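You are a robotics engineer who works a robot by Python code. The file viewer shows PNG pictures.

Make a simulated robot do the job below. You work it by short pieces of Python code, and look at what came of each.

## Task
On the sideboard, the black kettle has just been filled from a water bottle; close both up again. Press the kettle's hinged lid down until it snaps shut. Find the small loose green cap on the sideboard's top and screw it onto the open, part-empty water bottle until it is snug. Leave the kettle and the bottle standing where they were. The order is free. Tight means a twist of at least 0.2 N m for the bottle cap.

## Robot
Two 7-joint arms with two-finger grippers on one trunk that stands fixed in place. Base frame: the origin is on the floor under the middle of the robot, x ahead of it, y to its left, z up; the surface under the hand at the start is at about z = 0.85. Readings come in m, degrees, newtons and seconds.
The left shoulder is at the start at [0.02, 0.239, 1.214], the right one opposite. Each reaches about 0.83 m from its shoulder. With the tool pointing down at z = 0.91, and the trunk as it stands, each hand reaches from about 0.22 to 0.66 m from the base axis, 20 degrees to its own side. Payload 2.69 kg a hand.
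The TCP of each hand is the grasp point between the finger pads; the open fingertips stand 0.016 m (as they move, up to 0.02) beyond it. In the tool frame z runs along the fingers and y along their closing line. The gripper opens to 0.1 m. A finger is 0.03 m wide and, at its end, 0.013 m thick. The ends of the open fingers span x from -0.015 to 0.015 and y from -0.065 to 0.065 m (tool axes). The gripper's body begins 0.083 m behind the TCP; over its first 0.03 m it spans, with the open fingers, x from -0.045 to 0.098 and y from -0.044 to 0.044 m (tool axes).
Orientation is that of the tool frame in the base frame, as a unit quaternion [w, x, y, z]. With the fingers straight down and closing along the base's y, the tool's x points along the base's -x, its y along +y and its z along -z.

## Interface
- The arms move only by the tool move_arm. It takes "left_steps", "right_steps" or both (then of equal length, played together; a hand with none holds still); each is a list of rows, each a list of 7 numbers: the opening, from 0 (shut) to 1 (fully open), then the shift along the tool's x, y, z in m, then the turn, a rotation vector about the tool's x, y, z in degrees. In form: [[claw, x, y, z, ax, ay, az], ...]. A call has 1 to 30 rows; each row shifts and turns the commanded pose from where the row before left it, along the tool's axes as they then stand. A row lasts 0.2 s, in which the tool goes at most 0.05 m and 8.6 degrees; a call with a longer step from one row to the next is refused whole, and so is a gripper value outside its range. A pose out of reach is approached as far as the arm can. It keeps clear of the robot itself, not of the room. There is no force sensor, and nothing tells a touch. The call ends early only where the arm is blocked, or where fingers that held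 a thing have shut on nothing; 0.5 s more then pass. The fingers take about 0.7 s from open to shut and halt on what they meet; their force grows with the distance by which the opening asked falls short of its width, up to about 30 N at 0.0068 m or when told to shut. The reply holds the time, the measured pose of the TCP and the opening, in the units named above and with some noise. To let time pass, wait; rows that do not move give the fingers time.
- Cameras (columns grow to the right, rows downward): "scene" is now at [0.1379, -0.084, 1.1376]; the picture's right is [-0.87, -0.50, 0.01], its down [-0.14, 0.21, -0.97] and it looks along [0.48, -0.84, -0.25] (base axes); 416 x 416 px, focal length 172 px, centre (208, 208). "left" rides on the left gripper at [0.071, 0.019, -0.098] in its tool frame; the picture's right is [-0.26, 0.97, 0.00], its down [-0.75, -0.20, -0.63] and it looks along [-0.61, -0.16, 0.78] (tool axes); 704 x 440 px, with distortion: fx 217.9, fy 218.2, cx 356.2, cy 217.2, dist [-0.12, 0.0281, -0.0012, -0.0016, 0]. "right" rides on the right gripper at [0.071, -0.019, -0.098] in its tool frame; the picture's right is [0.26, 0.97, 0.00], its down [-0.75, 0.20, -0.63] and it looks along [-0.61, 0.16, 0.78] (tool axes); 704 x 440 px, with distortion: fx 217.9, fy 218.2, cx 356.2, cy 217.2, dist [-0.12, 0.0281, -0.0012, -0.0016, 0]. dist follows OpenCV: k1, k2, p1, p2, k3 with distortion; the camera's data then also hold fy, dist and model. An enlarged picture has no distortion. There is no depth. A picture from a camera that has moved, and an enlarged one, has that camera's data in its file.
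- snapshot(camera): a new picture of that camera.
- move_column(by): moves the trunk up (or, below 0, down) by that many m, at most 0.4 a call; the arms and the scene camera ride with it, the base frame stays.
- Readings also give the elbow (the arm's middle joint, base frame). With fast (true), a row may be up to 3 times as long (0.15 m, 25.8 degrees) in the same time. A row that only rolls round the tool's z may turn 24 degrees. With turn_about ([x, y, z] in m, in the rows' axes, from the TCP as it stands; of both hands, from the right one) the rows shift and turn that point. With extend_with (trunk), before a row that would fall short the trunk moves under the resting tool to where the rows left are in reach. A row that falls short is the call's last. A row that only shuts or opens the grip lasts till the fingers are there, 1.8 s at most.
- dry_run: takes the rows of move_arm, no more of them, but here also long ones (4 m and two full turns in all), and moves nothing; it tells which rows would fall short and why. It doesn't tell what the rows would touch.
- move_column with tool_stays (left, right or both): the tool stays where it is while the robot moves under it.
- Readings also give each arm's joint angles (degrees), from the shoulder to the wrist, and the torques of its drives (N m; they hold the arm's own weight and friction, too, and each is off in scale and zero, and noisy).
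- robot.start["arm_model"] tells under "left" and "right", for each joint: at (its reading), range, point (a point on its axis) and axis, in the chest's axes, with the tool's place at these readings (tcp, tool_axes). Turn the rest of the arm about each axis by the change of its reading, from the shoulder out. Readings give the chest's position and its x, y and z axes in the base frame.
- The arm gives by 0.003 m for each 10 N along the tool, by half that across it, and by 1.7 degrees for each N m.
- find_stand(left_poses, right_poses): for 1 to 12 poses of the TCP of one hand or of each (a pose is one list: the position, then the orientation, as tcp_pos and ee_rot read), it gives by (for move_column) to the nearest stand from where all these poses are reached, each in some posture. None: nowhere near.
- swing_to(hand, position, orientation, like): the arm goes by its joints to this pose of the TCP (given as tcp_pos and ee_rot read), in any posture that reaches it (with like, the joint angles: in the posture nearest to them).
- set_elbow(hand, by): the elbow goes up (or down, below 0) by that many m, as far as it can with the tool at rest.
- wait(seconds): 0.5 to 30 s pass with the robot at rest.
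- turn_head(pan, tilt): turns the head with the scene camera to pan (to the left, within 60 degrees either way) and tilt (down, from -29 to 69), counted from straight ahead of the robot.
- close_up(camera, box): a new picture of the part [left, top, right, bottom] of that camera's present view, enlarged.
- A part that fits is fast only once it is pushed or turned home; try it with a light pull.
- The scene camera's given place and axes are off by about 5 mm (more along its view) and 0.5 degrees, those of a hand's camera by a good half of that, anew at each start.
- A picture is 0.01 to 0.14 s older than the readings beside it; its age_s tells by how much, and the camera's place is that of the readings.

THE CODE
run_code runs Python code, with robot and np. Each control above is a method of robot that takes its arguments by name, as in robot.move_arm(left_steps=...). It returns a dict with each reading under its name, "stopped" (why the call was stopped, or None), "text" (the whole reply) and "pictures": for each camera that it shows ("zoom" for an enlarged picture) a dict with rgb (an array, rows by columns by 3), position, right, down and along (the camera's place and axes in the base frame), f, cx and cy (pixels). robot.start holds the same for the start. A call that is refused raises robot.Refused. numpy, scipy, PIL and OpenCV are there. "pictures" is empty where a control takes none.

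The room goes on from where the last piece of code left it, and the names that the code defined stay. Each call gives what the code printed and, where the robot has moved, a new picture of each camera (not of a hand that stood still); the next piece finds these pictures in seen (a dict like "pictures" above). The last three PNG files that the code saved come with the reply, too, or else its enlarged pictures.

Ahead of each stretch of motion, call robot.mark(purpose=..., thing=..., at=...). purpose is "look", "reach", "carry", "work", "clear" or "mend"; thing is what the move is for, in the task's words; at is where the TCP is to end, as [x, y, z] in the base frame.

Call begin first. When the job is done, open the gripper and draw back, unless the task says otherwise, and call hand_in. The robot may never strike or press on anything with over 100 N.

Request:
begin()

```text
The code runs in /workdir/runs/start0.
t: 0.0
left_tcp_pos: [0.3588, -0.0661, 1.2791]
left_ee_rot: [0.0, -0.001, 1.0, 0.001]
left_finger_gap: 0.1
left_joint angles: [159.0, -8.3, 52.2, 78.6, -12.6, -81.6, 53.5]
left_joint torques: [8.9, 6.94, 1.92, -4.74, -0.05, 0.02, 0.17]
left_elbow: [0.1507, 0.1684, 1.5021]
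right_tcp_pos: [0.4046, -0.4376, 1.2595]
right_ee_rot: [0.0, -0.001, 1.0, 0.002]
right_finger_gap: 0.0997
right_joint angles: [167.6, 10.2, -25.0, 88.8, -3.3, -74.9, -25.8]
right_joint torques: [10.91, -5.91, 0.66, -5.96, -0.08, 0.01, -0.08]
right_elbow: [0.1118, -0.3087, 1.5133]
trunk travel left (down, up): [-0.44, 0.25]
chest position: [0.0197, -0.0009, 1.2135]
chest axes: [[0.9999, 0.0005, -0.0172], [-0.0005, 1.0, 0.0001], [0.0172, -0.0001, 0.9999]]
head pan, tilt: [-60.2, 14.2]
at 0 s; pictures: scene, right, left
```

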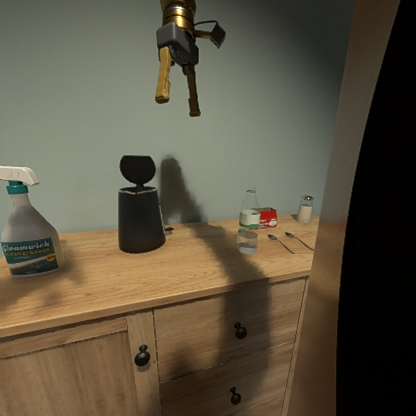

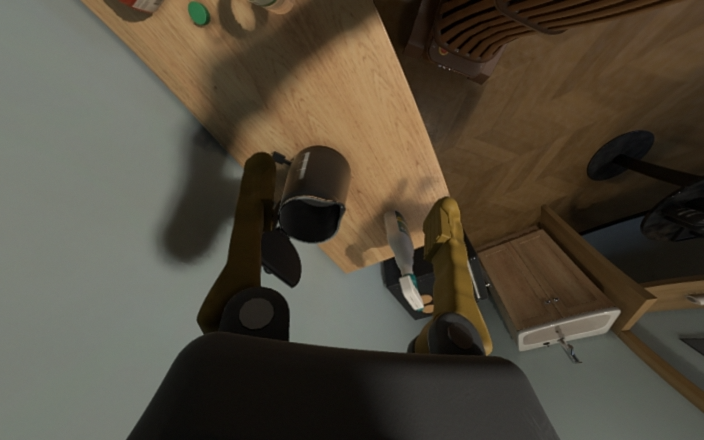

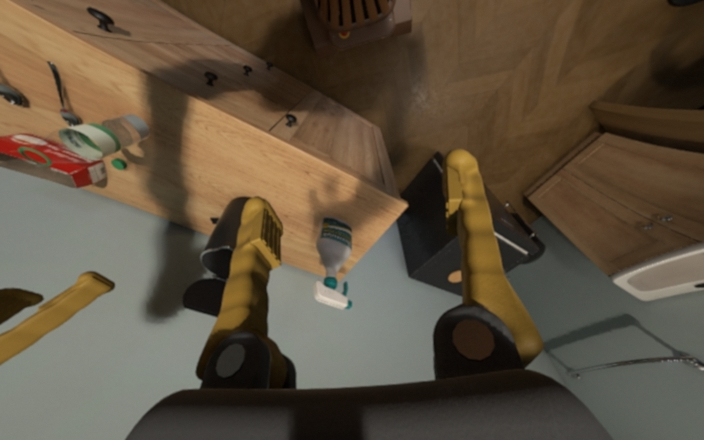

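```python
print(robot.start['text'])
print(robot.start.keys())
for k,v in robot.start['pictures'].items():
    print(k,{a:b for a,b in v.items() if a!='rgb'})
print(robot.start['arm_model'])
r=robot.close_up(camera='scene',box=[215,170,325,280]); z1=r['pictures']['zoom']; print(r['text'])
r=robot.close_up(camera='scene',box=[85,145,205,265]); z2=r['pictures']['zoom']
r=robot.close_up(camera='left',box=[0,80,200,220]); z3=r['pictures']['zoom']
for z in (z1,z2,z3): print({a:b for a,b in z.items() if a!='rgb'},z['rgb'].shape)
```

```text
t: 0.0
left_tcp_pos: [0.3588, -0.0661, 1.2791]
left_ee_rot: [0.0, -0.001, 1.0, 0.001]
left_finger_gap: 0.1
left_joint angles: [159.0, -8.3, 52.2, 78.6, -12.6, -81.6, 53.5]
left_joint torques: [8.9, 6.94, 1.92, -4.74, -0.05, 0.02, 0.17]
left_elbow: [0.1507, 0.1684, 1.5021]
right_tcp_pos: [0.4046, -0.4376, 1.2595]
right_ee_rot: [0.0, -0.001, 1.0, 0.002]
right_finger_gap: 0.0997
right_joint angles: [167.6, 10.2, -25.0, 88.8, -3.3, -74.9, -25.8]
right_joint torques: [10.91, -5.91, 0.66, -5.96, -0.08, 0.01, -0.08]
right_elbow: [0.1118, -0.3087, 1.5133]
trunk travel left (down, up): [-0.44, 0.25]
chest position: [0.0197, -0.0009, 1.2135]
chest axes: [[0.9999, 0.0005, -0.0172], [-0.0005, 1.0, 0.0001], [0.0172, -0.0001, 0.9999]]
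head pan, tilt: [-60.2, 14.2]
dict_keys(['stopped', 'text', 't', 'left_tcp_pos', 'left_ee_rot', 'left_finger_gap', 'left_joint angles', 'left_joint torques', 'left_elbow', 'right_tcp_pos', 'right_ee_rot', 'right_finger_gap', 'right_joint angles', 'right_joint torques', 'right_elbow', 'trunk travel left (down, up)', 'chest position', 'chest axes', 'head pan, tilt', 'pictures', 'arm_model'])
scene {'position': array([ 0.1379, -0.084 ,  1.1376]), 'right': array([-0.8671, -0.498 ,  0.0149]), 'down': array([-0.1386,  0.2124, -0.9673]), 'along': array([ 0.4785, -0.8408, -0.2532]), 'f': 171.6, 'cx': 208.0, 'cy': 208.0, 'age_s': 0.041}
right {'position': array([ 0.3356, -0.4576,  1.3583]), 'right': array([-0.2597,  0.9657,  0.0028]), 'down': array([0.7503, 0.1999, 0.6303]), 'along': array([ 0.6081,  0.1658, -0.7764]), 'f': 217.9, 'cx': 356.2, 'cy': 217.2, 'fy': 218.2, 'dist': array([-0.12  ,  0.0281, -0.0012, -0.0016,  0.    ]), 'model': 'radial', 'age_s': 0.018}
left {'position': array([ 0.2887, -0.0479,  1.3759]), 'right': array([0.256 , 0.9667, 0.003 ]), 'down': array([ 0.7502, -0.2007,  0.63  ]), 'along': array([ 0.6096, -0.1591, -0.7766]), 'f': 217.9, 'cx': 356.2, 'cy': 217.2, 'fy': 218.2, 'dist': array([-0.12  ,  0.0281, -0.0012, -0.0016,  0.    ]), 'model': 'radial', 'age_s': 0.018}
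{'left': {'at': [158.97, -8.29, 52.15, 78.59, -12.6, -81.63, 53.49], 'range': [[-66.0, 170.0], [-23.0, 147.0], [-147.0, 147.0], [2.0, 144.0], [-164.0, 164.0], [-115.0, 115.0], [-172.0, 172.0]], 'point': [[-0.0009, 0.1699, 0.0004], [-0.0009, 0.2389, 0.0004], [0.0319, 0.225, 0.0903], [0.1243, 0.1693, 0.2907], [0.1876, 0.094, 0.3075], [0.3078, -0.0667, 0.2818], [0.3097, -0.0666, 0.2268]], 'axis': [[0.0, -1.0, 0.0001], [-0.9395, 0.0, 0.3427], [-0.3391, 0.1442, -0.9296], [0.7721, 0.6072, -0.1875], [-0.5939, 0.7945, 0.127], [-0.8029, -0.5954, -0.0295], [-0.0348, -0.0025, 0.9994]], 'slides': [False, False, False, False, False, False, False], 'tcp': [0.3149, -0.0662, 0.0769], 'tool_axes': [[-0.9994, -0.0006, -0.0348], [-0.0007, 1.0, 0.0025], [0.0348, 0.0025, -0.9994]]}, 'right': {'at': [167.62, 10.18, -24.99, 88.79, -3.32, -74.9, -25.83], 'range': [[-66.0, 170.0], [-23.0, 147.0], [-147.0, 147.0], [2.0, 144.0], [-164.0, 164.0], [-115.0, 115.0], [-172.0, 172.0]], 'point': [[-0.0009, -0.1697, 0.0004], [-0.0009, -0.2387, 0.0004], [0.0179, -0.2558, 0.0938], [0.0877, -0.308, 0.3041], [0.1765, -0.3529, 0.3107], [0.3541, -0.4378, 0.2637], [0.3559, -0.4376, 0.2088]], 'axis': [[0.0, -1.0, 0.0001], [0.9803, 0.0, -0.1976], [0.1945, -0.1766, 0.9649], [0.4458, 0.8921, 0.0734], [0.8776, -0.4195, -0.2319], [-0.4349, -0.9003, -0.0171], [0.0339, 0.0026, -0.9994]], 'slides': [False, False, False, False, False, False, False], 'tcp': [0.361, -0.4372, 0.0589], 'tool_axes': [[-0.9994, -0.0005, -0.0339], [-0.0006, 1.0, 0.0026], [0.0339, 0.0026, -0.9994]]}}
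3.78 times; it has an f, cx and cy of its own
{'position': array([ 0.1379, -0.084 ,  1.1376]), 'right': array([-0.8671, -0.498 ,  0.0149]), 'down': array([-0.1386,  0.2124, -0.9673]), 'along': array([ 0.4785, -0.8408, -0.2532]), 'f': 648.8, 'cx': -26.5, 'cy': 143.7, 'age_s': 0.041} (416, 416, 3)
{'position': array([ 0.1379, -0.084 ,  1.1376]), 'right': array([-0.8671, -0.498 ,  0.0149]), 'down': array([-0.1386,  0.2124, -0.9673]), 'along': array([ 0.4785, -0.8408, -0.2532]), 'f': 594.7, 'cx': 426.4, 'cy': 218.4, 'age_s': 0.041} (416, 416, 3)
{'position': array([ 0.2887, -0.0479,  1.3759]), 'right': array([0.256 , 0.9667, 0.003 ]), 'down': array([ 0.7502, -0.2007,  0.63  ]), 'along': array([ 0.6096, -0.1591, -0.7766]), 'f': 603.9, 'cx': 1122.0, 'cy': 430.4, 'age_s': 0.018} (442, 704, 3)
at 0 s; pictures: 002_zoom.png, 003_zoom.png, 004_zoom.png
```

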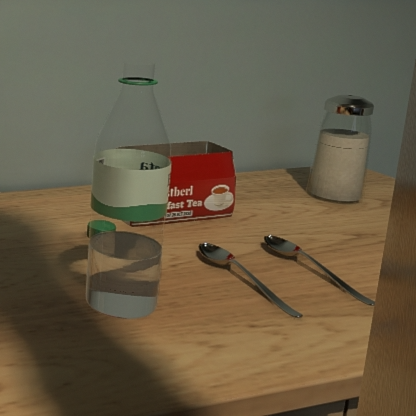

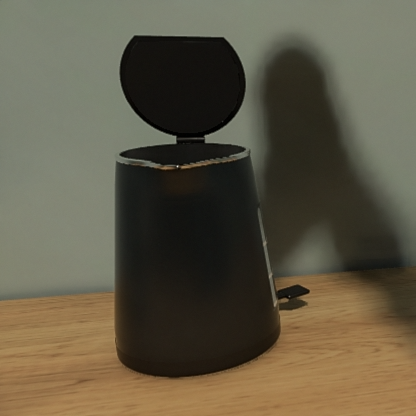

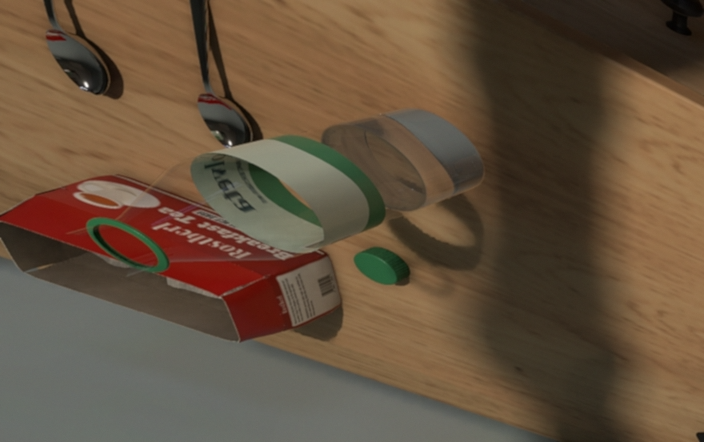

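```python
import cv2
from PIL import Image
from scipy.spatial.transform import Rotation as R
def ray(p,u,v):
    if 'dist' in p and p.get('dist') is not None:
        K=np.array([[p['f'],0,p['cx']],[0,p.get('fy',p['f']),p['cy']],[0,0,1]])
        x,y=cv2.undistortPointsIter(np.array([[[u,v]]],float),K,np.array(p['dist'],float),None,None,(3,100,1e-9))[0,0]
    else:
        x=(u-p['cx'])/p['f']; y=(v-p['cy'])/p.get('fy',p['f'])
    d=np.array(p['right'])*x+np.array(p['down'])*y+np.array(p['along'])
    return np.array(p['position']),d/np.linalg.norm(d)
def onz(p,u,v,z):
    o,d=ray(p,u,v); return o+d*(z-o[2])/d[2]
def tri(*obs):
    A=np.zeros((3,3));b=np.zeros(3)
    rs=[ray(*o) for o in obs]
    for o,d in rs:
        M=np.eye(3)-np.outer(d,d);A+=M;b+=M@o
    X=np.linalg.solve(A,b)
    return X,[round(float(np.linalg.norm(np.cross(X-o,d))),4) for o,d in rs]
def proj(p,X):
    X=np.atleast_2d(X)-np.array(p['position'])
    c=np.stack([X@p['right'],X@p['down'],X@p['along']],1)
    x=c[:,0]/c[:,2];y=c[:,1]/c[:,2]
    if 'dist' in p:
        k1,k2,p1,p2,k3=p['dist'];r2=x*x+y*y;s=1+k1*r2+k2*r2*r2+k3*r2**3
        x,y=x*s+2*p1*x*y+p2*(r2+2*x*x),y*s+p1*(r2+2*y*y)+2*p2*x*y
    return np.stack([x*p['f']+p['cx'],y*p.get('fy',p['f'])+p['cy']],1)
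def zoom(c,box):
    return robot.close_up(camera=c,box=box)['pictures']['zoom']
np.set_printoptions(precision=4,suppress=True)
S0=robot.start['pictures']
z4=zoom('right',[160,0,320,100])
z5=zoom('right',[220,130,400,300])
z6=zoom('left',[150,180,290,330])
for z in (z4,z5,z6): print(z['rgb'].shape)
```

```text
(442, 704, 3)
(442, 704, 3)
(442, 704, 3)
at 0 s; pictures: 005_zoom.png, 006_zoom.png, 007_zoom.png
```

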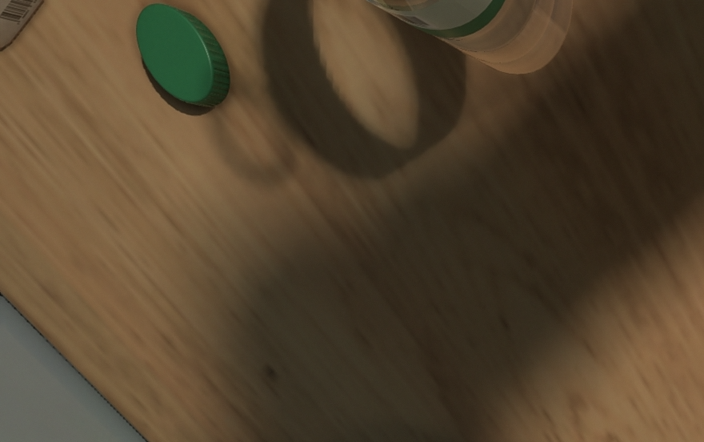

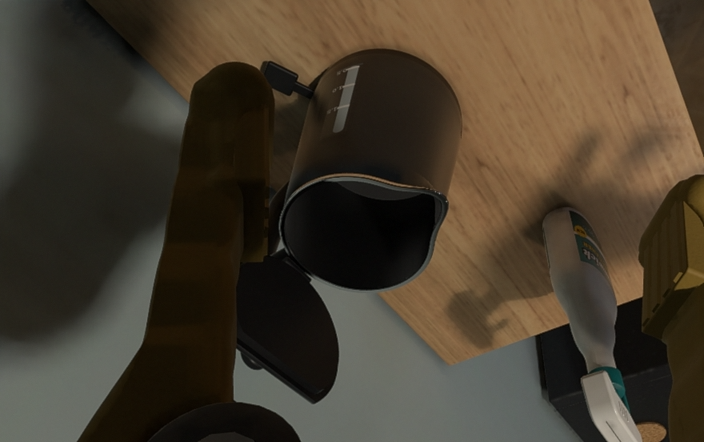

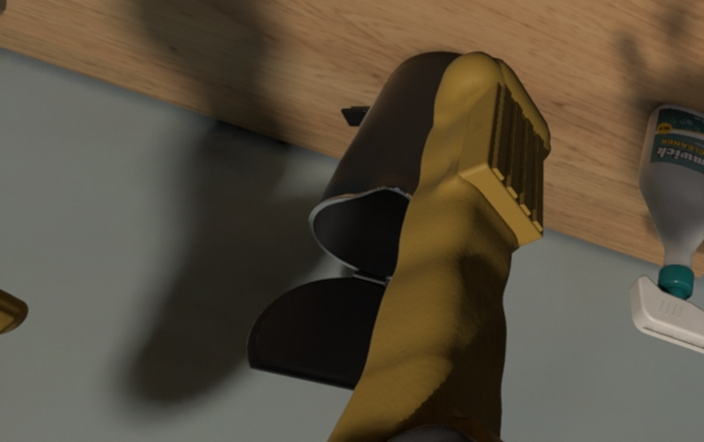

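```python
print('cap top',tri((z4,176,54),(z3,378,267),(z1,102,226)))
print('cap top',tri((z4,176,54),(z3,378,267)))
print('ring',tri((z3,127,245),(z1,138,81)))
print('hinge',tri((z2,191,139),(z5,291,264),(z6,372,277)))
print('lid top corner (image right)',tri((z2,224,38),(z6,250,366)))
print('lid top corner (image left)',tri((z2,134,36),(z5,316,403)))
print('spout',tri((z2,168,167),(z5,446,196),(z6,392,188)))
print('switch',tri((z2,296,290),(z5,277,77),(z6,352,115)))
for n,(u,v) in dict(a=(0,327),b=(310,267)).items(): print('front edge',onz(S0['scene'],u,v,.85))
for n,(u,v) in dict(a=(80,0),b=(347,273),c=(372,0),d=(450,196)).items(): print('edges',onz(S0['right'],u,v,.85))
for n,(u,v) in dict(a=(0,165),b=(340,279),c=(408,205),d=(10,0)).items(): print('edges L',onz(S0['left'],u,v,.85))
print('bottle base',onz(z1,121,318,.85), onz(z1,86,298,.85),onz(z1,157,300,.85))
print('kettle base',onz(z2,180,376,.85), onz(z2,116,345,.85),onz(z2,280,333,.85))
print('tea box',onz(z1,235,213,.85),onz(z1,135,225,.85),onz(z3,342,305,.85),onz(z3,329,256,.85))
print('tea top',tri((z3,20,270),(z1,212,141)),tri((z3,0,221),(z1,233,151)))
print('spoon',onz(z1,215,256,.85),onz(z1,300,316,.85),onz(z1,280,247,.85),onz(z1,375,304,.85))
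print('spray',onz(S0['scene'],36,270,.85))
```

```text
cap top (array([ 0.3426, -0.7405,  0.8692]), [0.0027, 0.0054, 0.0032])
cap top (array([ 0.3414, -0.7463,  0.863 ]), [0.0035, 0.0035])
ring (array([ 0.2768, -0.5955,  1.0583]), [0.0024, 0.0024])
hinge (array([ 0.6588, -0.5148,  1.0512]), [0.0121, 0.0093, 0.0031])
lid top corner (image right) (array([ 0.6054, -0.5119,  1.1607]), [0.0054, 0.0054])
lid top corner (image left) (array([ 0.6842, -0.4726,  1.1536]), [0.0079, 0.0079])
spout (array([ 0.5589, -0.4126,  1.0495]), [0.0134, 0.0058, 0.0084])
switch (array([ 0.5827, -0.5783,  0.8796]), [0.0086, 0.0033, 0.0073])
front edge [ 0.5755 -0.1114  0.85  ]
front edge [ 0.0957 -0.6143  0.85  ]
edges [ 0.3872 -0.9409  0.85  ]
edges [ 1.0085 -0.3116  0.85  ]
edges [ 0.2512 -0.4492  0.85  ]
edges [ 0.5897 -0.1103  0.85  ]
edges L [ 0.2661 -1.0684  0.85  ]
edges L [ 0.9988 -0.3028  0.85  ]
edges L [0.6962 0.0065 0.85  ]
edges L [ 0.0724 -0.6162  0.85  ]
bottle base [ 0.2757 -0.5901  0.85  ] [ 0.3145 -0.6085  0.85  ] [ 0.2572 -0.6392  0.85  ]
kettle base [ 0.5846 -0.4064  0.85  ] [ 0.6933 -0.414   0.85  ] [ 0.5695 -0.5234  0.85  ]
tea box [ 0.2316 -0.92    0.85  ] [ 0.3282 -0.8118  0.85  ] [ 0.3598 -0.8362  0.85  ] [ 0.3197 -0.7968  0.85  ]
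tea top (array([ 0.2638, -0.894 ,  0.9456]), [0.001, 0.001]) (array([ 0.2348, -0.8593,  0.945 ]), [0.0004, 0.0004])
spoon [ 0.2292 -0.7695  0.85  ] [ 0.141  -0.6763  0.85  ] [ 0.1715 -0.8331  0.85  ] [ 0.0829 -0.7369  0.85  ]
spray [ 0.7421 -0.2074  0.85  ]
at 0 s; pictures: none, as the robot has not moved
```

```python
def save(p,name,g=1.0,s=1,pts=None):
    im=(255*(np.asarray(p['rgb'])/255.)**g).astype(np.uint8)
    if s!=1: im=cv2.resize(im,None,fx=s,fy=s,interpolation=cv2.INTER_CUBIC)
    im=np.ascontiguousarray(im)
    if pts is not None:
        for u,v in proj(p,pts):
            if abs(u)<5000 and abs(v)<5000: cv2.circle(im,(int(round(u*s)),int(round(v*s))),1,(255,0,0),-1)
    Image.fromarray(im).save(name)
def zavg(c,box,n=4):
    ps=[zoom(c,box) for i in range(n)]
    p=dict(ps[0]); p['rgb']=np.mean([q['rgb'] for q in ps],0).astype(np.uint8)
    for k in ('position','right','down','along'): p[k]=np.mean([q[k] for q in ps],0)
    return p
k1=zavg('scene',[103,143,173,213]); k2=zavg('right',[245,185,365,295]); k3=zavg('left',[170,235,270,325])
save(k1,'k1.png',.5,2);save(k2,'k2.png',.5,2);save(k3,'k3.png',.5,2)
r=robot.snapshot(camera='right'); print(r.keys(), r['text'])
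```

```text
dict_keys(['stopped', 'text', 'taken', 'pictures']) taken
at 0 s; pictures: k1.png, k2.png, k3.png
```

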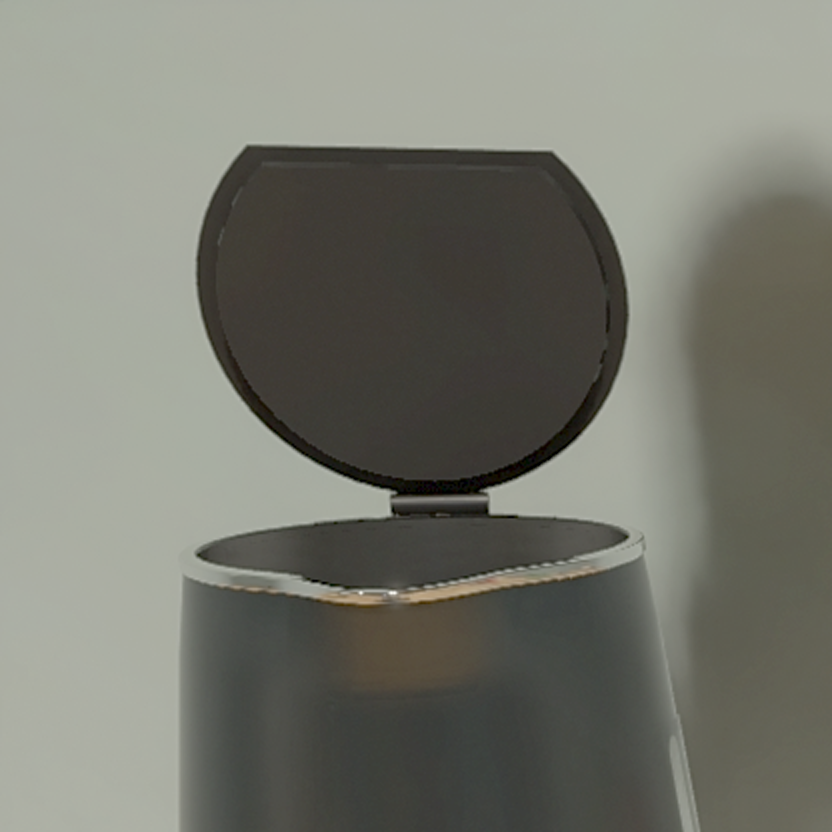

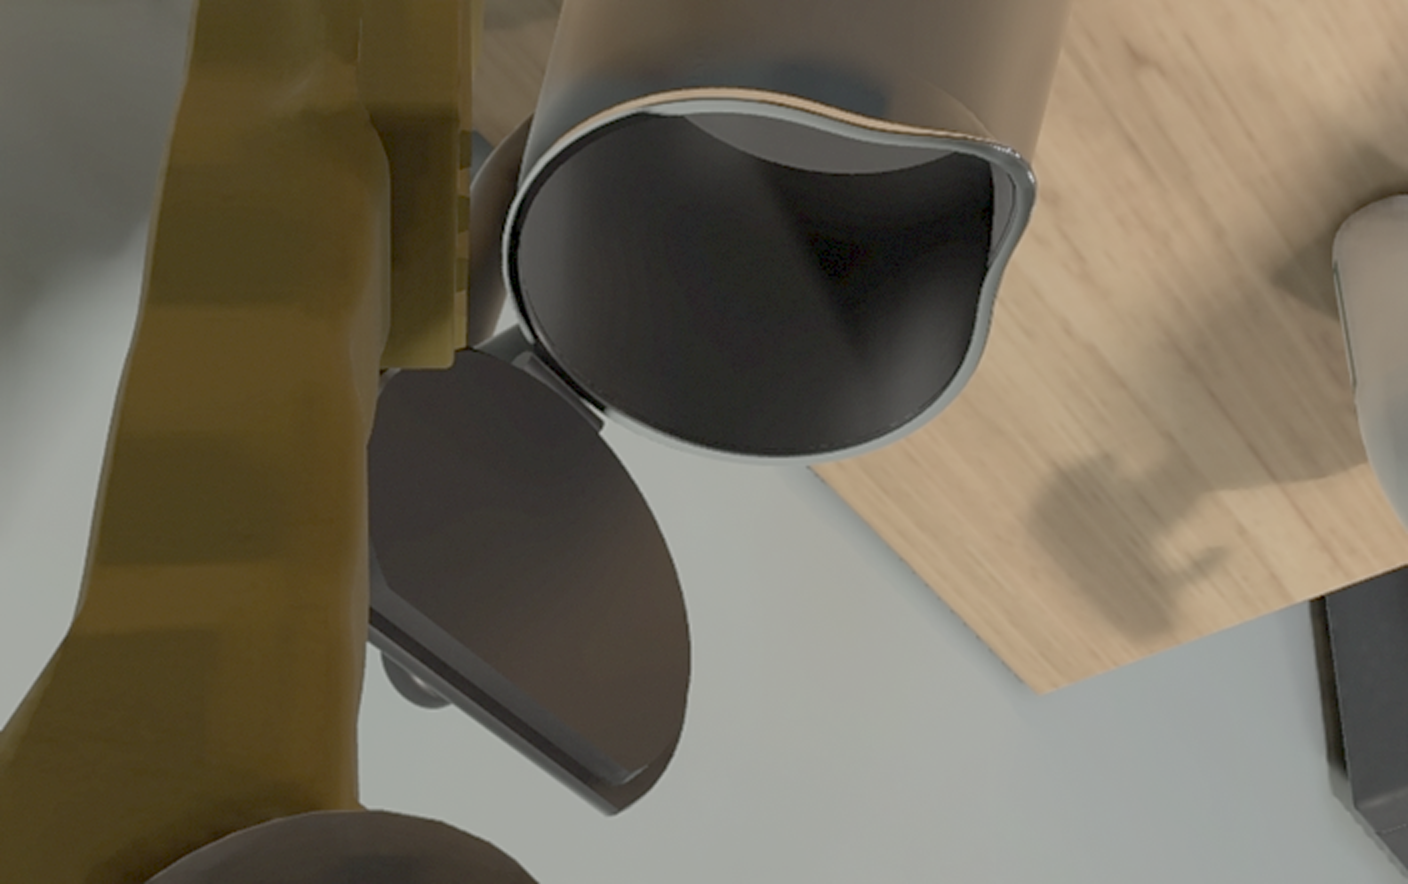

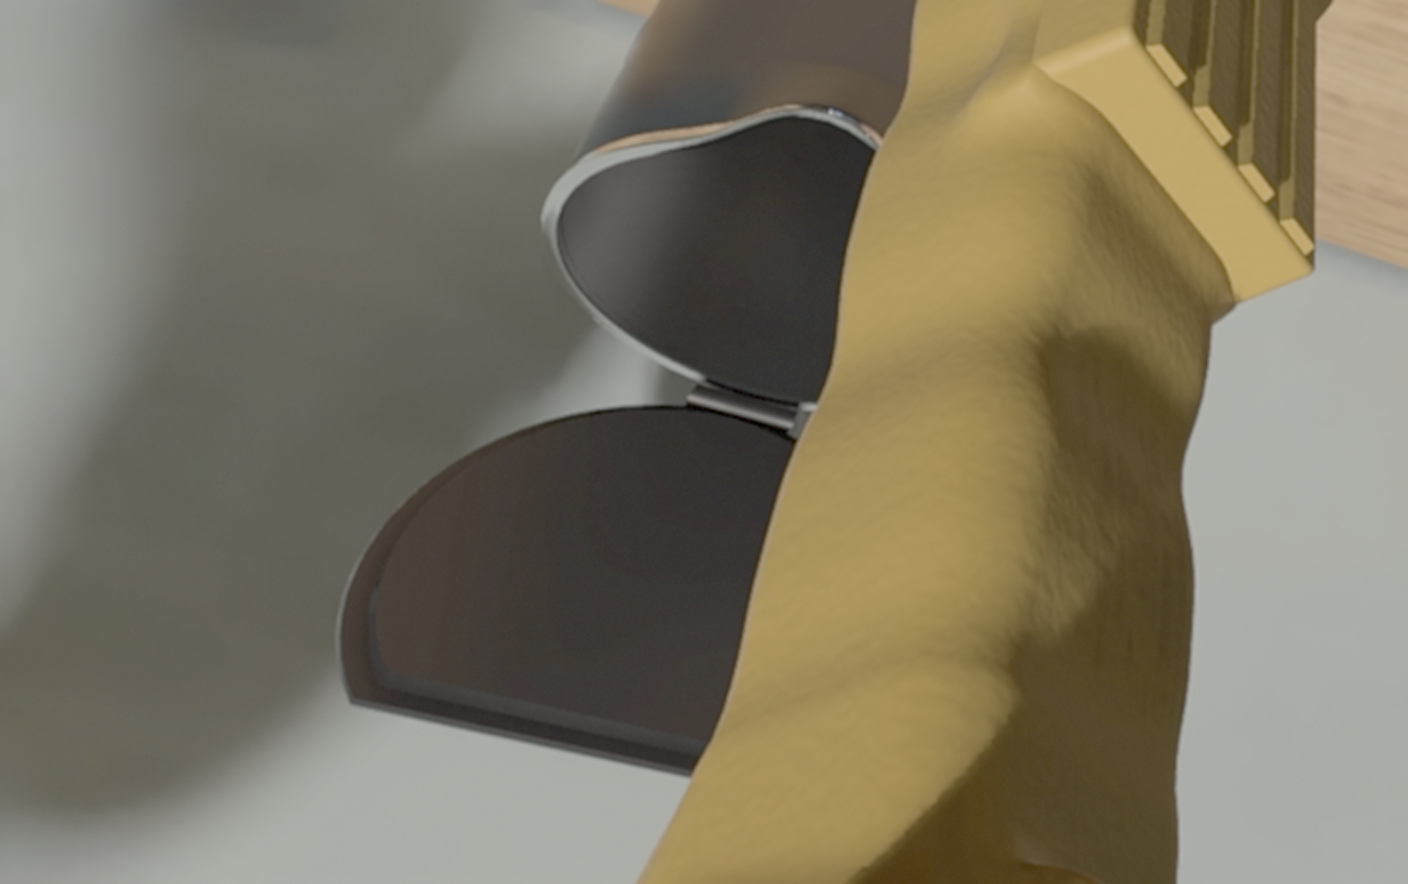

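```python
from scipy.optimize import least_squares
OBS=[] # (name,cam,pic,u,v,sigma_px)
def ob(n,c,p,u,v,s=1,sig=1.5): OBS.append((n,c,p,u/s,v/s,sig))
ob('hA','scene',k1,488,503,2);ob('hA','right',k2,520,358,2);ob('hA','left',k3,692,394,2)
ob('hB','scene',k1,391,505,2);ob('hB','right',k2,603,424,2);ob('hB','left',k3,800,418,2)
ob('lA','scene',k1,553,152,2);ob('lA','left',k3,350,701,2)
ob('lB','scene',k1,248,146,2);ob('lB','right',k2,616,812,2)
ob('sp','scene',k1,358,597,2,4);ob('sp','right',k2,1024,160,2,4);ob('sp','left',k3,835,112,2,4)
ob('cap','right',z4,176,54);ob('cap','left',z3,378,267);ob('cap','scene',z1,102,226)
ob('ring','left',z3,127,245);ob('ring','scene',z1,138,81)
ob('t1','left',z3,20,270);ob('t1','scene',z1,212,141);ob('t2','left',z3,0,221,1,3);ob('t2','scene',z1,233,151)
OFF={c:np.zeros(6) for c in ('scene','right','left')}
def corr(p,c,o=None):
    o=OFF[c] if o is None else o
    M=np.stack([p['right'],p['down'],p['along']],1); M2=M@R.from_rotvec(o[3:]).as_matrix()
    q=dict(p); q['position']=np.array(p['position'])+M@o[:3]; q['right'],q['down'],q['along']=M2.T
    return q
def BA(known={},verbose=True):
    names=sorted({o[0] for o in OBS}-set(known)); cams=list(OFF)
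    X0=[tri(*[(o[2],o[3],o[4]) for o in OBS if o[0]==n])[0] for n in names]
    sg=np.concatenate([[.004,.004,.007]+[np.radians(.4)]*3]+[[.002,.002,.003]+[np.radians(.25)]*3]*2)
    def f(x):
        P=dict(known);P.update({n:x[18+3*i:21+3*i] for i,n in enumerate(names)})
        res=[x[:18]/sg]
        for n,c,p,u,v,s in OBS:
            i=cams.index(c); res.append((proj(corr(p,c,x[6*i:6*i+6]),P[n])[0]-[u,v])/s)
        return np.concatenate(res)
    s=least_squares(f,np.concatenate([np.zeros(18)]+X0),x_scale=.01)
    C=np.sqrt(np.diag(np.linalg.inv(s.jac.T@s.jac)))
    for i,c in enumerate(cams): OFF[c]=s.x[6*i:6*i+6]; print(c,OFF[c][:3],np.degrees(OFF[c][3:]))
    P={n:s.x[18+3*i:21+3*i] for i,n in enumerate(names)}
    for i,n in enumerate(names): print(n,P[n],'+-',C[18+3*i:21+3*i])
    if verbose: print([(o[0],o[1],np.round(s.fun[18+2*i:20+2*i],1).tolist()) for i,o in enumerate(OBS)])
    return P
P=BA()
g1=zavg('scene',[140,60,215,135]); g2=zavg('left',[40,255,130,320]); g3=zavg('right',[320,245,400,295])
save(g1,'k1.png',.7,2);save(g2,'k2.png',.7,1);save(g3,'k3.png',.7,1)
```

```text
scene [0.0071 0.0019 0.0129] [-0.3864  0.0379  0.3589]
right [ 0.001   0.001  -0.0028] [-0.0118 -0.0062  0.156 ]
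left [0.0011 0.0003 0.0032] [-0.0027  0.0792 -0.123 ]
cap [ 0.3429 -0.7468  0.8611] +- [0.0026 0.0056 0.0057]
hA [ 0.6508 -0.5272  1.0479] +- [0.0037 0.0031 0.0033]
hB [ 0.6691 -0.5053  1.0478] +- [0.0039 0.003  0.0033]
lA [ 0.6223 -0.5372  1.1513] +- [0.0038 0.0037 0.0027]
lB [ 0.6786 -0.4781  1.1515] +- [0.004  0.0027 0.0027]
ring [ 0.2784 -0.6137  1.0472] +- [0.0023 0.0057 0.0038]
sp [ 0.5622 -0.4161  1.0439] +- [0.0033 0.0027 0.0034]
t1 [ 0.2666 -0.9262  0.9278] +- [0.0031 0.0127 0.0069]
t2 [ 0.2365 -0.8879  0.9281] +- [0.0032 0.0135 0.007 ]
[('hA', 'scene', [0.5, -0.1]), ('hA', 'right', [0.0, 0.3]), ('hA', 'left', [0.2, -0.2]), ('hB', 'scene', [-0.6, 0.4]), ('hB', 'right', [-0.0, 0.2]), ('hB', 'left', [-0.6, -0.2]), ('lA', 'scene', [0.2, -0.1]), ('lA', 'left', [0.1, -0.0]), ('lB', 'scene', [-0.2, -0.2]), ('lB', 'right', [-0.1, -0.2]), ('sp', 'scene', [1.8, -0.1]), ('sp', 'right', [0.6, 0.7]), ('sp', 'left', [1.0, 0.2]), ('cap', 'right', [0.1, -0.3]), ('cap', 'left', [0.2, 0.7]), ('cap', 'scene', [0.0, 0.1]), ('ring', 'left', [0.2, 0.1]), ('ring', 'scene', [0.4, -0.2]), ('t1', 'left', [-0.1, -0.1]), ('t1', 'scene', [-0.4, 0.2]), ('t2', 'left', [-0.4, -0.2]), ('t2', 'scene', [-0.6, 0.4])]
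at 0 s; pictures: k1.png, k2.png, k3.png
```

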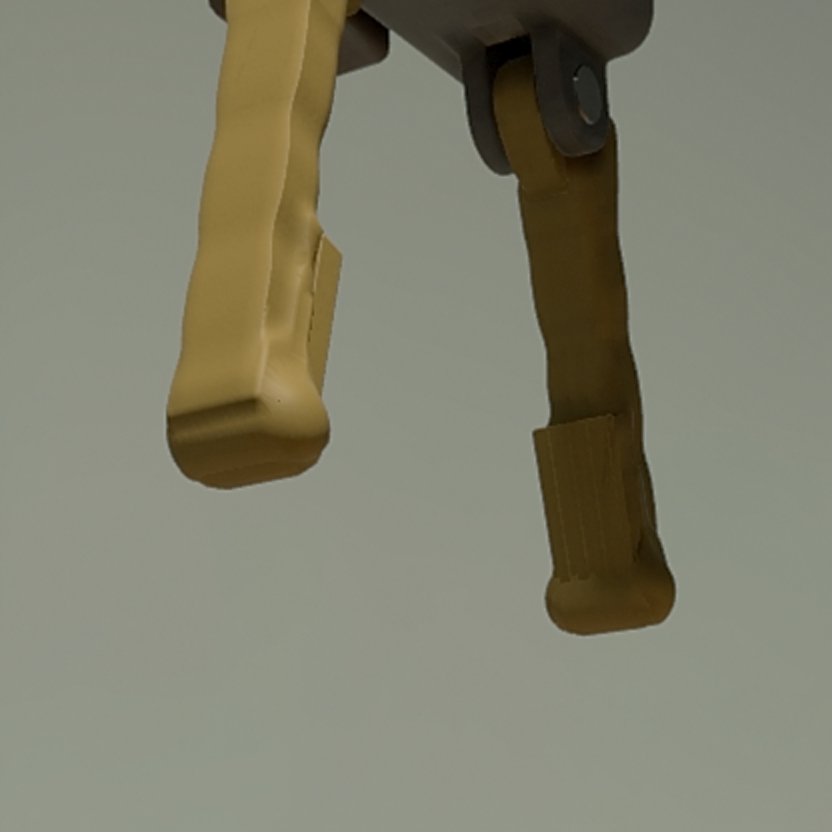

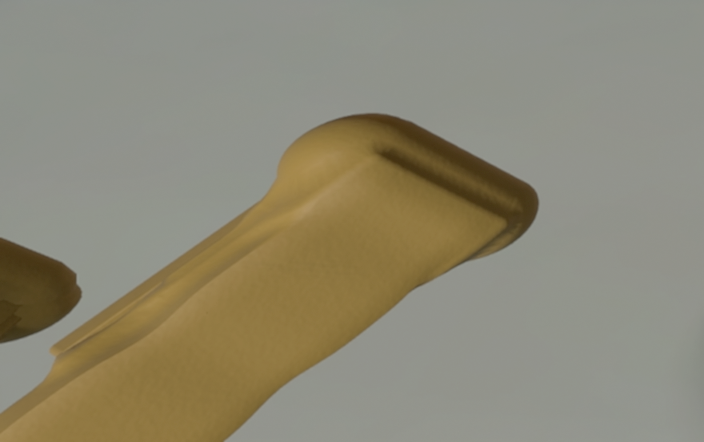

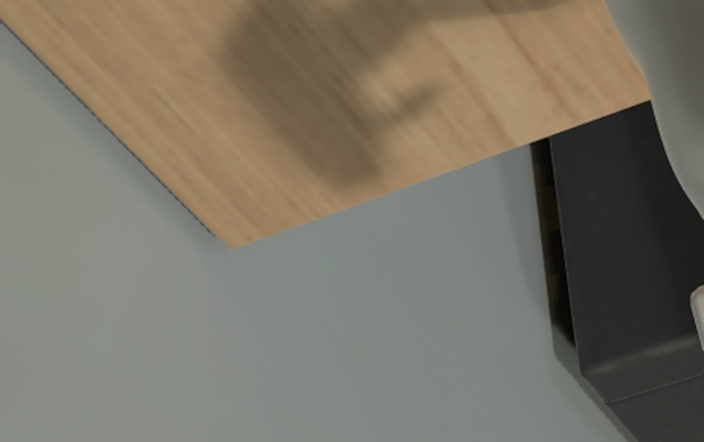

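```python
H=(P['hA']+P['hB'])/2; u=P['sp']-H; u[2]=0; u/=np.linalg.norm(u); Z=np.array([0,0,1.]); w=np.cross(Z,u)
print(H,u,w)
def onplane(p,uu,vv,X,n):
    o,d=ray(p,uu,vv); return o+d*((X-o)@n)/(d@n)
kc=corr(k2,'right')
for px in [(420,672),(384,655),(445,706),(398,694)]:
    X=onplane(kc,px[0]/2,px[1]/2,H,w); print('knob',(X-H)@u,X[2]-H[2])
def Rq(q): return R.from_quat([q[1],q[2],q[3],q[0]])
def qR(r): q=r.as_quat(); return [q[3],q[0],q[1],q[2]]
CMD={'right':(np.array(robot.start['right_tcp_pos']),Rq(robot.start['right_ee_rot']),1.0),'left':(np.array(robot.start['left_tcp_pos']),Rq(robot.start['left_ee_rot']),1.0)}
def rows_of(poses,hand='right',start=None):
    p,r,c=start or CMD[hand]; out=[]
    for p2,r2,c2 in poses:
        out.append([float(np.clip(c2,0,1))]+r.inv().apply(p2-p).tolist()+np.degrees((r.inv()*r2).as_rotvec()).tolist()); p,r=p2,r2
    return out
from scipy.spatial.transform import Slerp
from scipy.interpolate import PchipInterpolator,CubicSpline
def path(wps,hand='right',start=None,v=0.035,a=7.0,ease=True,nmin=2):
    W=[start or CMD[hand]]+list(wps)
    d=[max(np.linalg.norm(W[i+1][0]-W[i][0])/v,np.degrees((W[i][1].inv()*W[i+1][1]).magnitude())/a,1e-3) for i in range(len(W)-1)]
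    t=np.concatenate([[0],np.cumsum(d)])
    ps=PchipInterpolator(t,np.array([x[0] for x in W])); sl=Slerp(t,R.concatenate([x[1] for x in W]))
    n=max(nmin,int(np.ceil(t[-1]+(1.4 if ease else 0))))
    while True:
        st=np.ones(n)
        if ease and n>=4: st[0]=.5; st[-1]=.35; st[-2]=.75
        s=np.minimum(np.cumsum(st)/st.sum()*t[-1],t[-1])
        out=[(ps(x),sl(x),float(np.interp(x,t,[y[2] for y in W]))) for x in s]
        rr=np.array(rows_of(out,hand,W[0]))
        if np.linalg.norm(rr[:,1:4],axis=1).max()<.049 and np.linalg.norm(rr[:,4:],axis=1).max()<8.5: return out
        n+=1
LAST=robot.start; LOG=[]
def show(r,hand='right'):
    p=np.array(r[hand+'_tcp_pos']); rr=Rq(r[hand+'_ee_rot'])
    print('t',r['t'],'stop',r['stopped'],'pos',p,'err mm',np.round((p-CMD[hand][0])*1000,1),'rot err',np.round(np.degrees((CMD[hand][1].inv()*rr).as_rotvec()),2),'gap',r[hand+'_finger_gap'])
    print('  q',r[hand+'_joint angles'],'tau',r[hand+'_joint torques'],'elbow',r[hand+'_elbow'],'chest',r['chest position'])
def go(poses,hand='right'):
    global LAST
    for i in range(0,len(poses),30):
        ch=poses[i:i+30]
        r=robot.move_arm(**{hand+'_steps':rows_of(ch,hand)}); CMD[hand]=ch[-1]; LAST=r; LOG.append((CMD[hand],r)); show(r,hand)
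        if r['stopped']: print(r['text']); break
    return r
def dry(poses,hand='right'):
    print(robot.dry_run(**{hand+'_steps':rows_of(poses,hand)})['text'])
def Rk(phi):
    f=np.radians(phi); z=-u*np.sin(f)-Z*np.cos(f); x=u*np.cos(f)-Z*np.sin(f)
    return R.from_matrix(np.stack([x,np.cross(z,x),z],1))
LAT=0.028
def lidpose(th,phi,r,off,tp):
    t=np.radians(th); X=H+w*LAT+(u*np.cos(t)+Z*np.sin(t))*r+(-u*np.sin(t)+Z*np.cos(t))*off
    return (X-Rk(phi).apply(tp),Rk(phi),0.0)
over=(H+w*LAT+u*0.035+Z*0.150,Rk(42),0.0)
hook=lidpose(89,44,0.107,0.003,[0.015,0,-0.003])
arc=[lidpose(th,ph,0.105,0.003,[0.015,0,-0.001]) for th,ph in [(80,43),(70,42),(60,41),(50,40)]]+[lidpose(th,ph,0.092,0.003,[0.012,0,0.017]) for th,ph in [(40,35),(30,29),(20,22),(10,15),(0,8)]]
for x in [over,hook]+arc: print(x[0],(x[0]-H)@u,x[0][2]-H[2])
pp=path([over,hook]); print(len(pp)); dry(pp+arc)
```

```text
[ 0.6599 -0.5162  1.0478] [-0.6984  0.7157  0.    ] [-0.7157 -0.6984  0.    ]
knob -0.014030344396371316 0.08210995427063472
knob -0.029631629919867127 0.07155448818823085
knob -0.0010543651763093881 0.09574434156869005
knob -0.01879111760236302 0.0862282859617507
[ 0.6155 -0.5108  1.1978] 0.03500000000000006 0.1499999999999999
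[ 0.6497 -0.5458  1.1631] -0.014006207713136532 0.11529791675691459
[ 0.6374 -0.5332  1.1613] 0.0036263315116410347 0.1134243802986008
[ 0.625  -0.5206  1.1568] 0.021276734198317677 0.10898759988240281
[ 0.6134 -0.5087  1.1494] 0.03792522105631464 0.10151884325200089
[ 0.6028 -0.4978  1.1391] 0.05306111143125849 0.09123879905873133
[ 0.5921 -0.4868  1.1301] 0.06846870082438629 0.08224309540964403
[ 0.5869 -0.4815  1.1171] 0.07592066420668331 0.06928432667567908
[ 0.5836 -0.4781  1.1024] 0.08066776651559561 0.054542335696945665
[ 0.582  -0.4765  1.0863] 0.08289018259539635 0.03845662319253851
[ 0.5823 -0.4768  1.0694] 0.08248272589142226 0.021504634380127285
12
every row is in reach
at 0 s; pictures: scene
```

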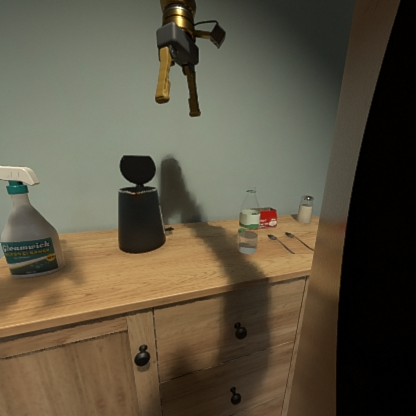

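```python
LAT=0.029
over=(H+w*LAT+u*0.018+Z*0.152,Rk(42),0.0)
hook=lidpose(89,44,0.107,0.003,[0.015,0,-0.003])
robot.mark(purpose='reach',thing="kettle's hinged lid",at=hook[0].tolist())
r=go(path([over,hook]))
k4=zavg('right',[200,40,520,320],2); k5=zavg('scene',[95,110,205,220],2)
save(k4,'k1.png',.5,2);save(k5,'k2.png',.5,2)
```

```text
t 3.8 stop None pos [ 0.646  -0.5472  1.1614] err mm [-3.  -0.7 -1.7] rot err [ 0.24 -0.03  0.15] gap 0.0
  q [129.0, 5.1, -34.8, 65.0, 10.4, -26.3, 20.6] tau [19.29, -4.01, -2.99, -5.9, -0.25, 0.73, -0.07] elbow [0.2839, -0.2847, 1.398] chest [0.0197, -0.0009, 1.2135]
at 4 s; pictures: scene, right, k1.png, k2.png
```

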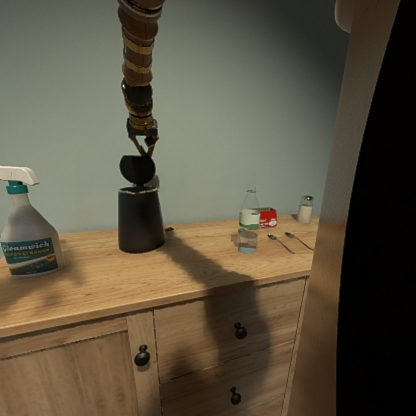

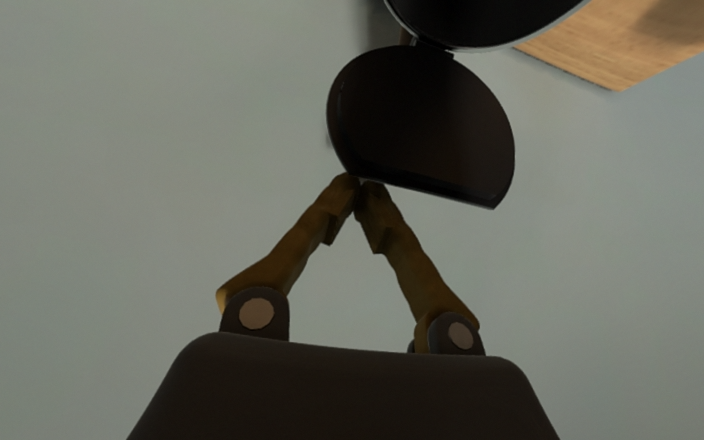

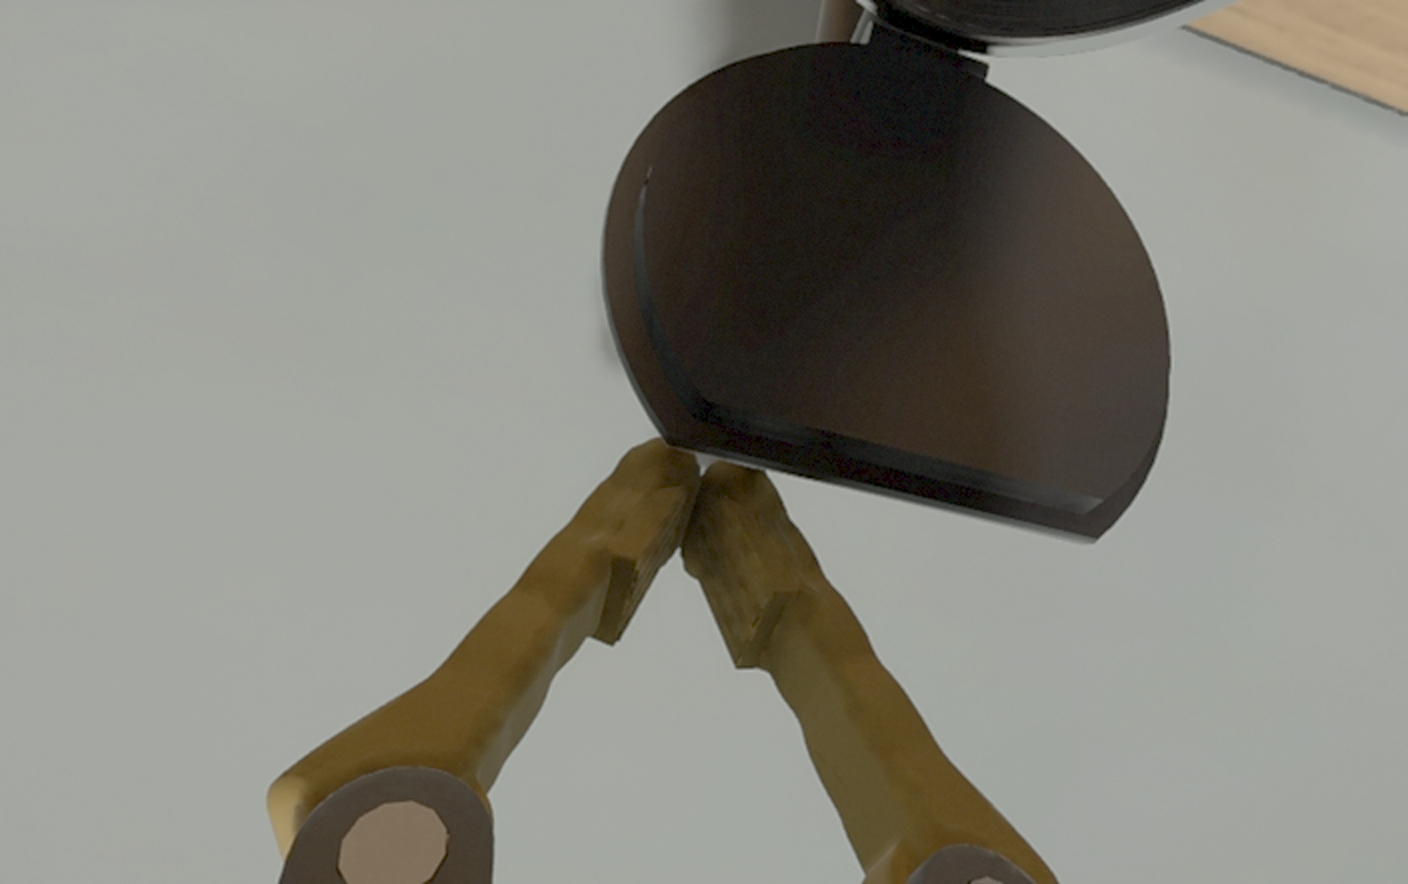

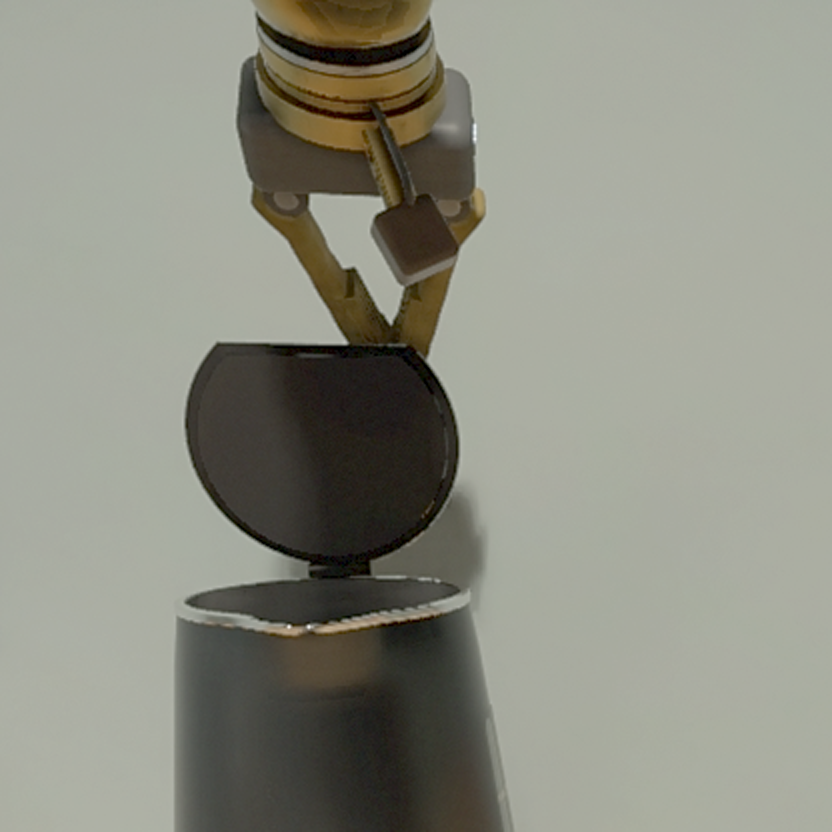

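```python
ob('lA','right',k4,668,444,2);ob('lB','right',k4,1099,538,2)
ob('cor','right',g3,233,249); ob('cor','right',seen['right'],619,92); ob('cor','left',S0['left'],341,280,1,3)
P=BA()
H=(P['hA']+P['hB'])/2; E=(P['lA']+P['lB'])/2
print(H,(E-H)@u,E[2]-H[2],(E-H)@w)
def tcp(r=None,hand='right'):
    r=r or LAST; return np.array(r[hand+'_tcp_pos']),Rq(r[hand+'_ee_rot'])
p,rr=tcp(); print('tcp',(p-H)@u,(p-H)@w,p[2]-H[2])
kc=corr(k4,'right')
for px in [(660,437),(698,455),(702,478),(682,545),(612,557),(637,562),(612,645),(790,592),(737,667),(393,850)]:
    print(px,[rr.inv().apply(onplane(kc,px[0]/2,px[1]/2,p+rr.apply([xx,0,0]),rr.apply([1,0,0]))-p) for xx in (0.012,-0.012)])
```

```text
scene [0.0071 0.0022 0.0127] [-0.4185  0.0424  0.3135]
right [-0.      0.001  -0.0033] [-0.0514 -0.053   0.1134]
left [0.0016 0.0006 0.0029] [-0.0027  0.0857 -0.1587]
cap [ 0.3434 -0.7498  0.8592] +- [0.0016 0.0047 0.0048]
cor [ 1.0391 -0.309   0.8345] +- [0.0143 0.0046 0.0109]
hA [ 0.6529 -0.5289  1.0467] +- [0.0022 0.0022 0.0023]
hB [ 0.6714 -0.507   1.0467] +- [0.0023 0.0022 0.0023]
lA [ 0.6245 -0.5392  1.1506] +- [0.0027 0.0031 0.002 ]
lB [ 0.6812 -0.4796  1.1505] +- [0.0022 0.0017 0.0018]
ring [ 0.2787 -0.6156  1.0464] +- [0.0016 0.0053 0.0033]
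sp [ 0.5637 -0.4171  1.0428] +- [0.0024 0.0023 0.0026]
t1 [ 0.267  -0.9302  0.9262] +- [0.0021 0.0119 0.0063]
t2 [ 0.2367 -0.8917  0.9266] +- [0.0023 0.0128 0.0064]
[('hA', 'scene', [0.5, -0.2]), ('hA', 'right', [0.0, 0.3]), ('hA', 'left', [0.3, -0.3]), ('hB', 'scene', [-0.6, 0.3]), ('hB', 'right', [-0.1, 0.1]), ('hB', 'left', [-0.6, -0.2]), ('lA', 'scene', [0.2, -0.2]), ('lA', 'left', [0.2, 0.1]), ('lB', 'scene', [-0.4, 0.0]), ('lB', 'right', [-0.3, -0.6]), ('sp', 'scene', [1.8, -0.1]), ('sp', 'right', [0.6, 0.7]), ('sp', 'left', [1.0, 0.2]), ('cap', 'right', [0.1, -0.2]), ('cap', 'left', [0.1, 0.5]), ('cap', 'scene', [0.1, 0.1]), ('ring', 'left', [0.2, 0.1]), ('ring', 'scene', [0.4, -0.3]), ('t1', 'left', [-0.1, -0.1]), ('t1', 'scene', [-0.4, 0.2]), ('t2', 'left', [-0.5, -0.2]), ('t2', 'scene', [-0.7, 0.4]), ('lA', 'right', [0.0, -0.1]), ('lB', 'right', [0.1, 0.4]), ('cor', 'right', [-0.0, 0.2]), ('cor', 'right', [-0.1, -0.8]), ('cor', 'left', [-0.1, 0.5])]
[ 0.6621 -0.5179  1.0467] 0.012596437360649719 0.10389238476953855 0.000686183784416603
tcp -0.009667830822669149 0.03198595714180032 0.1146993574893691
(660, 437) [array([ 0.012 , -0.0096,  0.0153]), array([-0.012 , -0.0055,  0.062 ])]
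(698, 455) [array([ 0.012 , -0.0014,  0.0114]), array([-0.012 ,  0.0059,  0.0566])]
(702, 478) [array([ 0.012 , -0.0007,  0.0026]), array([-0.012 ,  0.0068,  0.0443])]
(682, 545) [array([ 0.012 , -0.0046, -0.0201]), array([-0.012 ,  0.0014,  0.0123])]
(612, 557) [array([ 0.012 , -0.0157, -0.0269]), array([-0.012 , -0.0141,  0.0029])]
(637, 562) [array([ 0.012 , -0.0118, -0.0268]), array([-0.012 , -0.0086,  0.0029])]
(612, 645) [array([ 0.012 , -0.014 , -0.0448]), array([-0.012 , -0.0117, -0.0224])]
(790, 592) [array([ 0.012 ,  0.0134, -0.0266]), array([-0.012 ,  0.0267,  0.0032])]
(737, 667) [array([ 0.012 ,  0.0032, -0.0448]), array([-0.012 ,  0.0124, -0.0223])]
(393, 850) [array([ 0.012 , -0.0311, -0.0739]), array([-0.012 , -0.0357, -0.0633])]
at 4 s; pictures: none, as the robot has not moved
```

```python
LAT=0.025
arc=[lidpose(th,ph,0.104,0.004,[0.013,0,-0.005]) for th,ph in [(80,43),(70,42),(60,41),(50,39)]]+[lidpose(th,ph,0.087,0.006,[0.010,0,0.012]) for th,ph in [(40,34),(28,26),(15,17)]]
robot.mark(purpose='work',thing="kettle's hinged lid",at=lidpose(0,10,0.087,0.003,[0.01,0,0.012])[0].tolist())
pp=path(arc,v=0.014,a=4); print(len(pp))
r=go(pp)
k4=zavg('right',[200,20,560,300],2); k5=zavg('scene',[103,143,173,213],2)
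save(k4,'k1.png',.5,2);save(k5,'k2.png',.5,2)
```

```text
12
t 6.6 stop None pos [ 0.5902 -0.4805  1.0889] err mm [-0.7  0.2 -0.5] rot err [ 0.05 -0.11  0.11] gap 0.0
  q [130.0, 8.4, -26.8, 67.6, 11.8, -47.3, 17.5] tau [18.0, -3.17, -1.08, -5.73, -0.06, 0.2, -0.09] elbow [0.2791, -0.2964, 1.3976] chest [0.0198, -0.001, 1.2135]
at 7 s; pictures: scene, right, k1.png, k2.png
```

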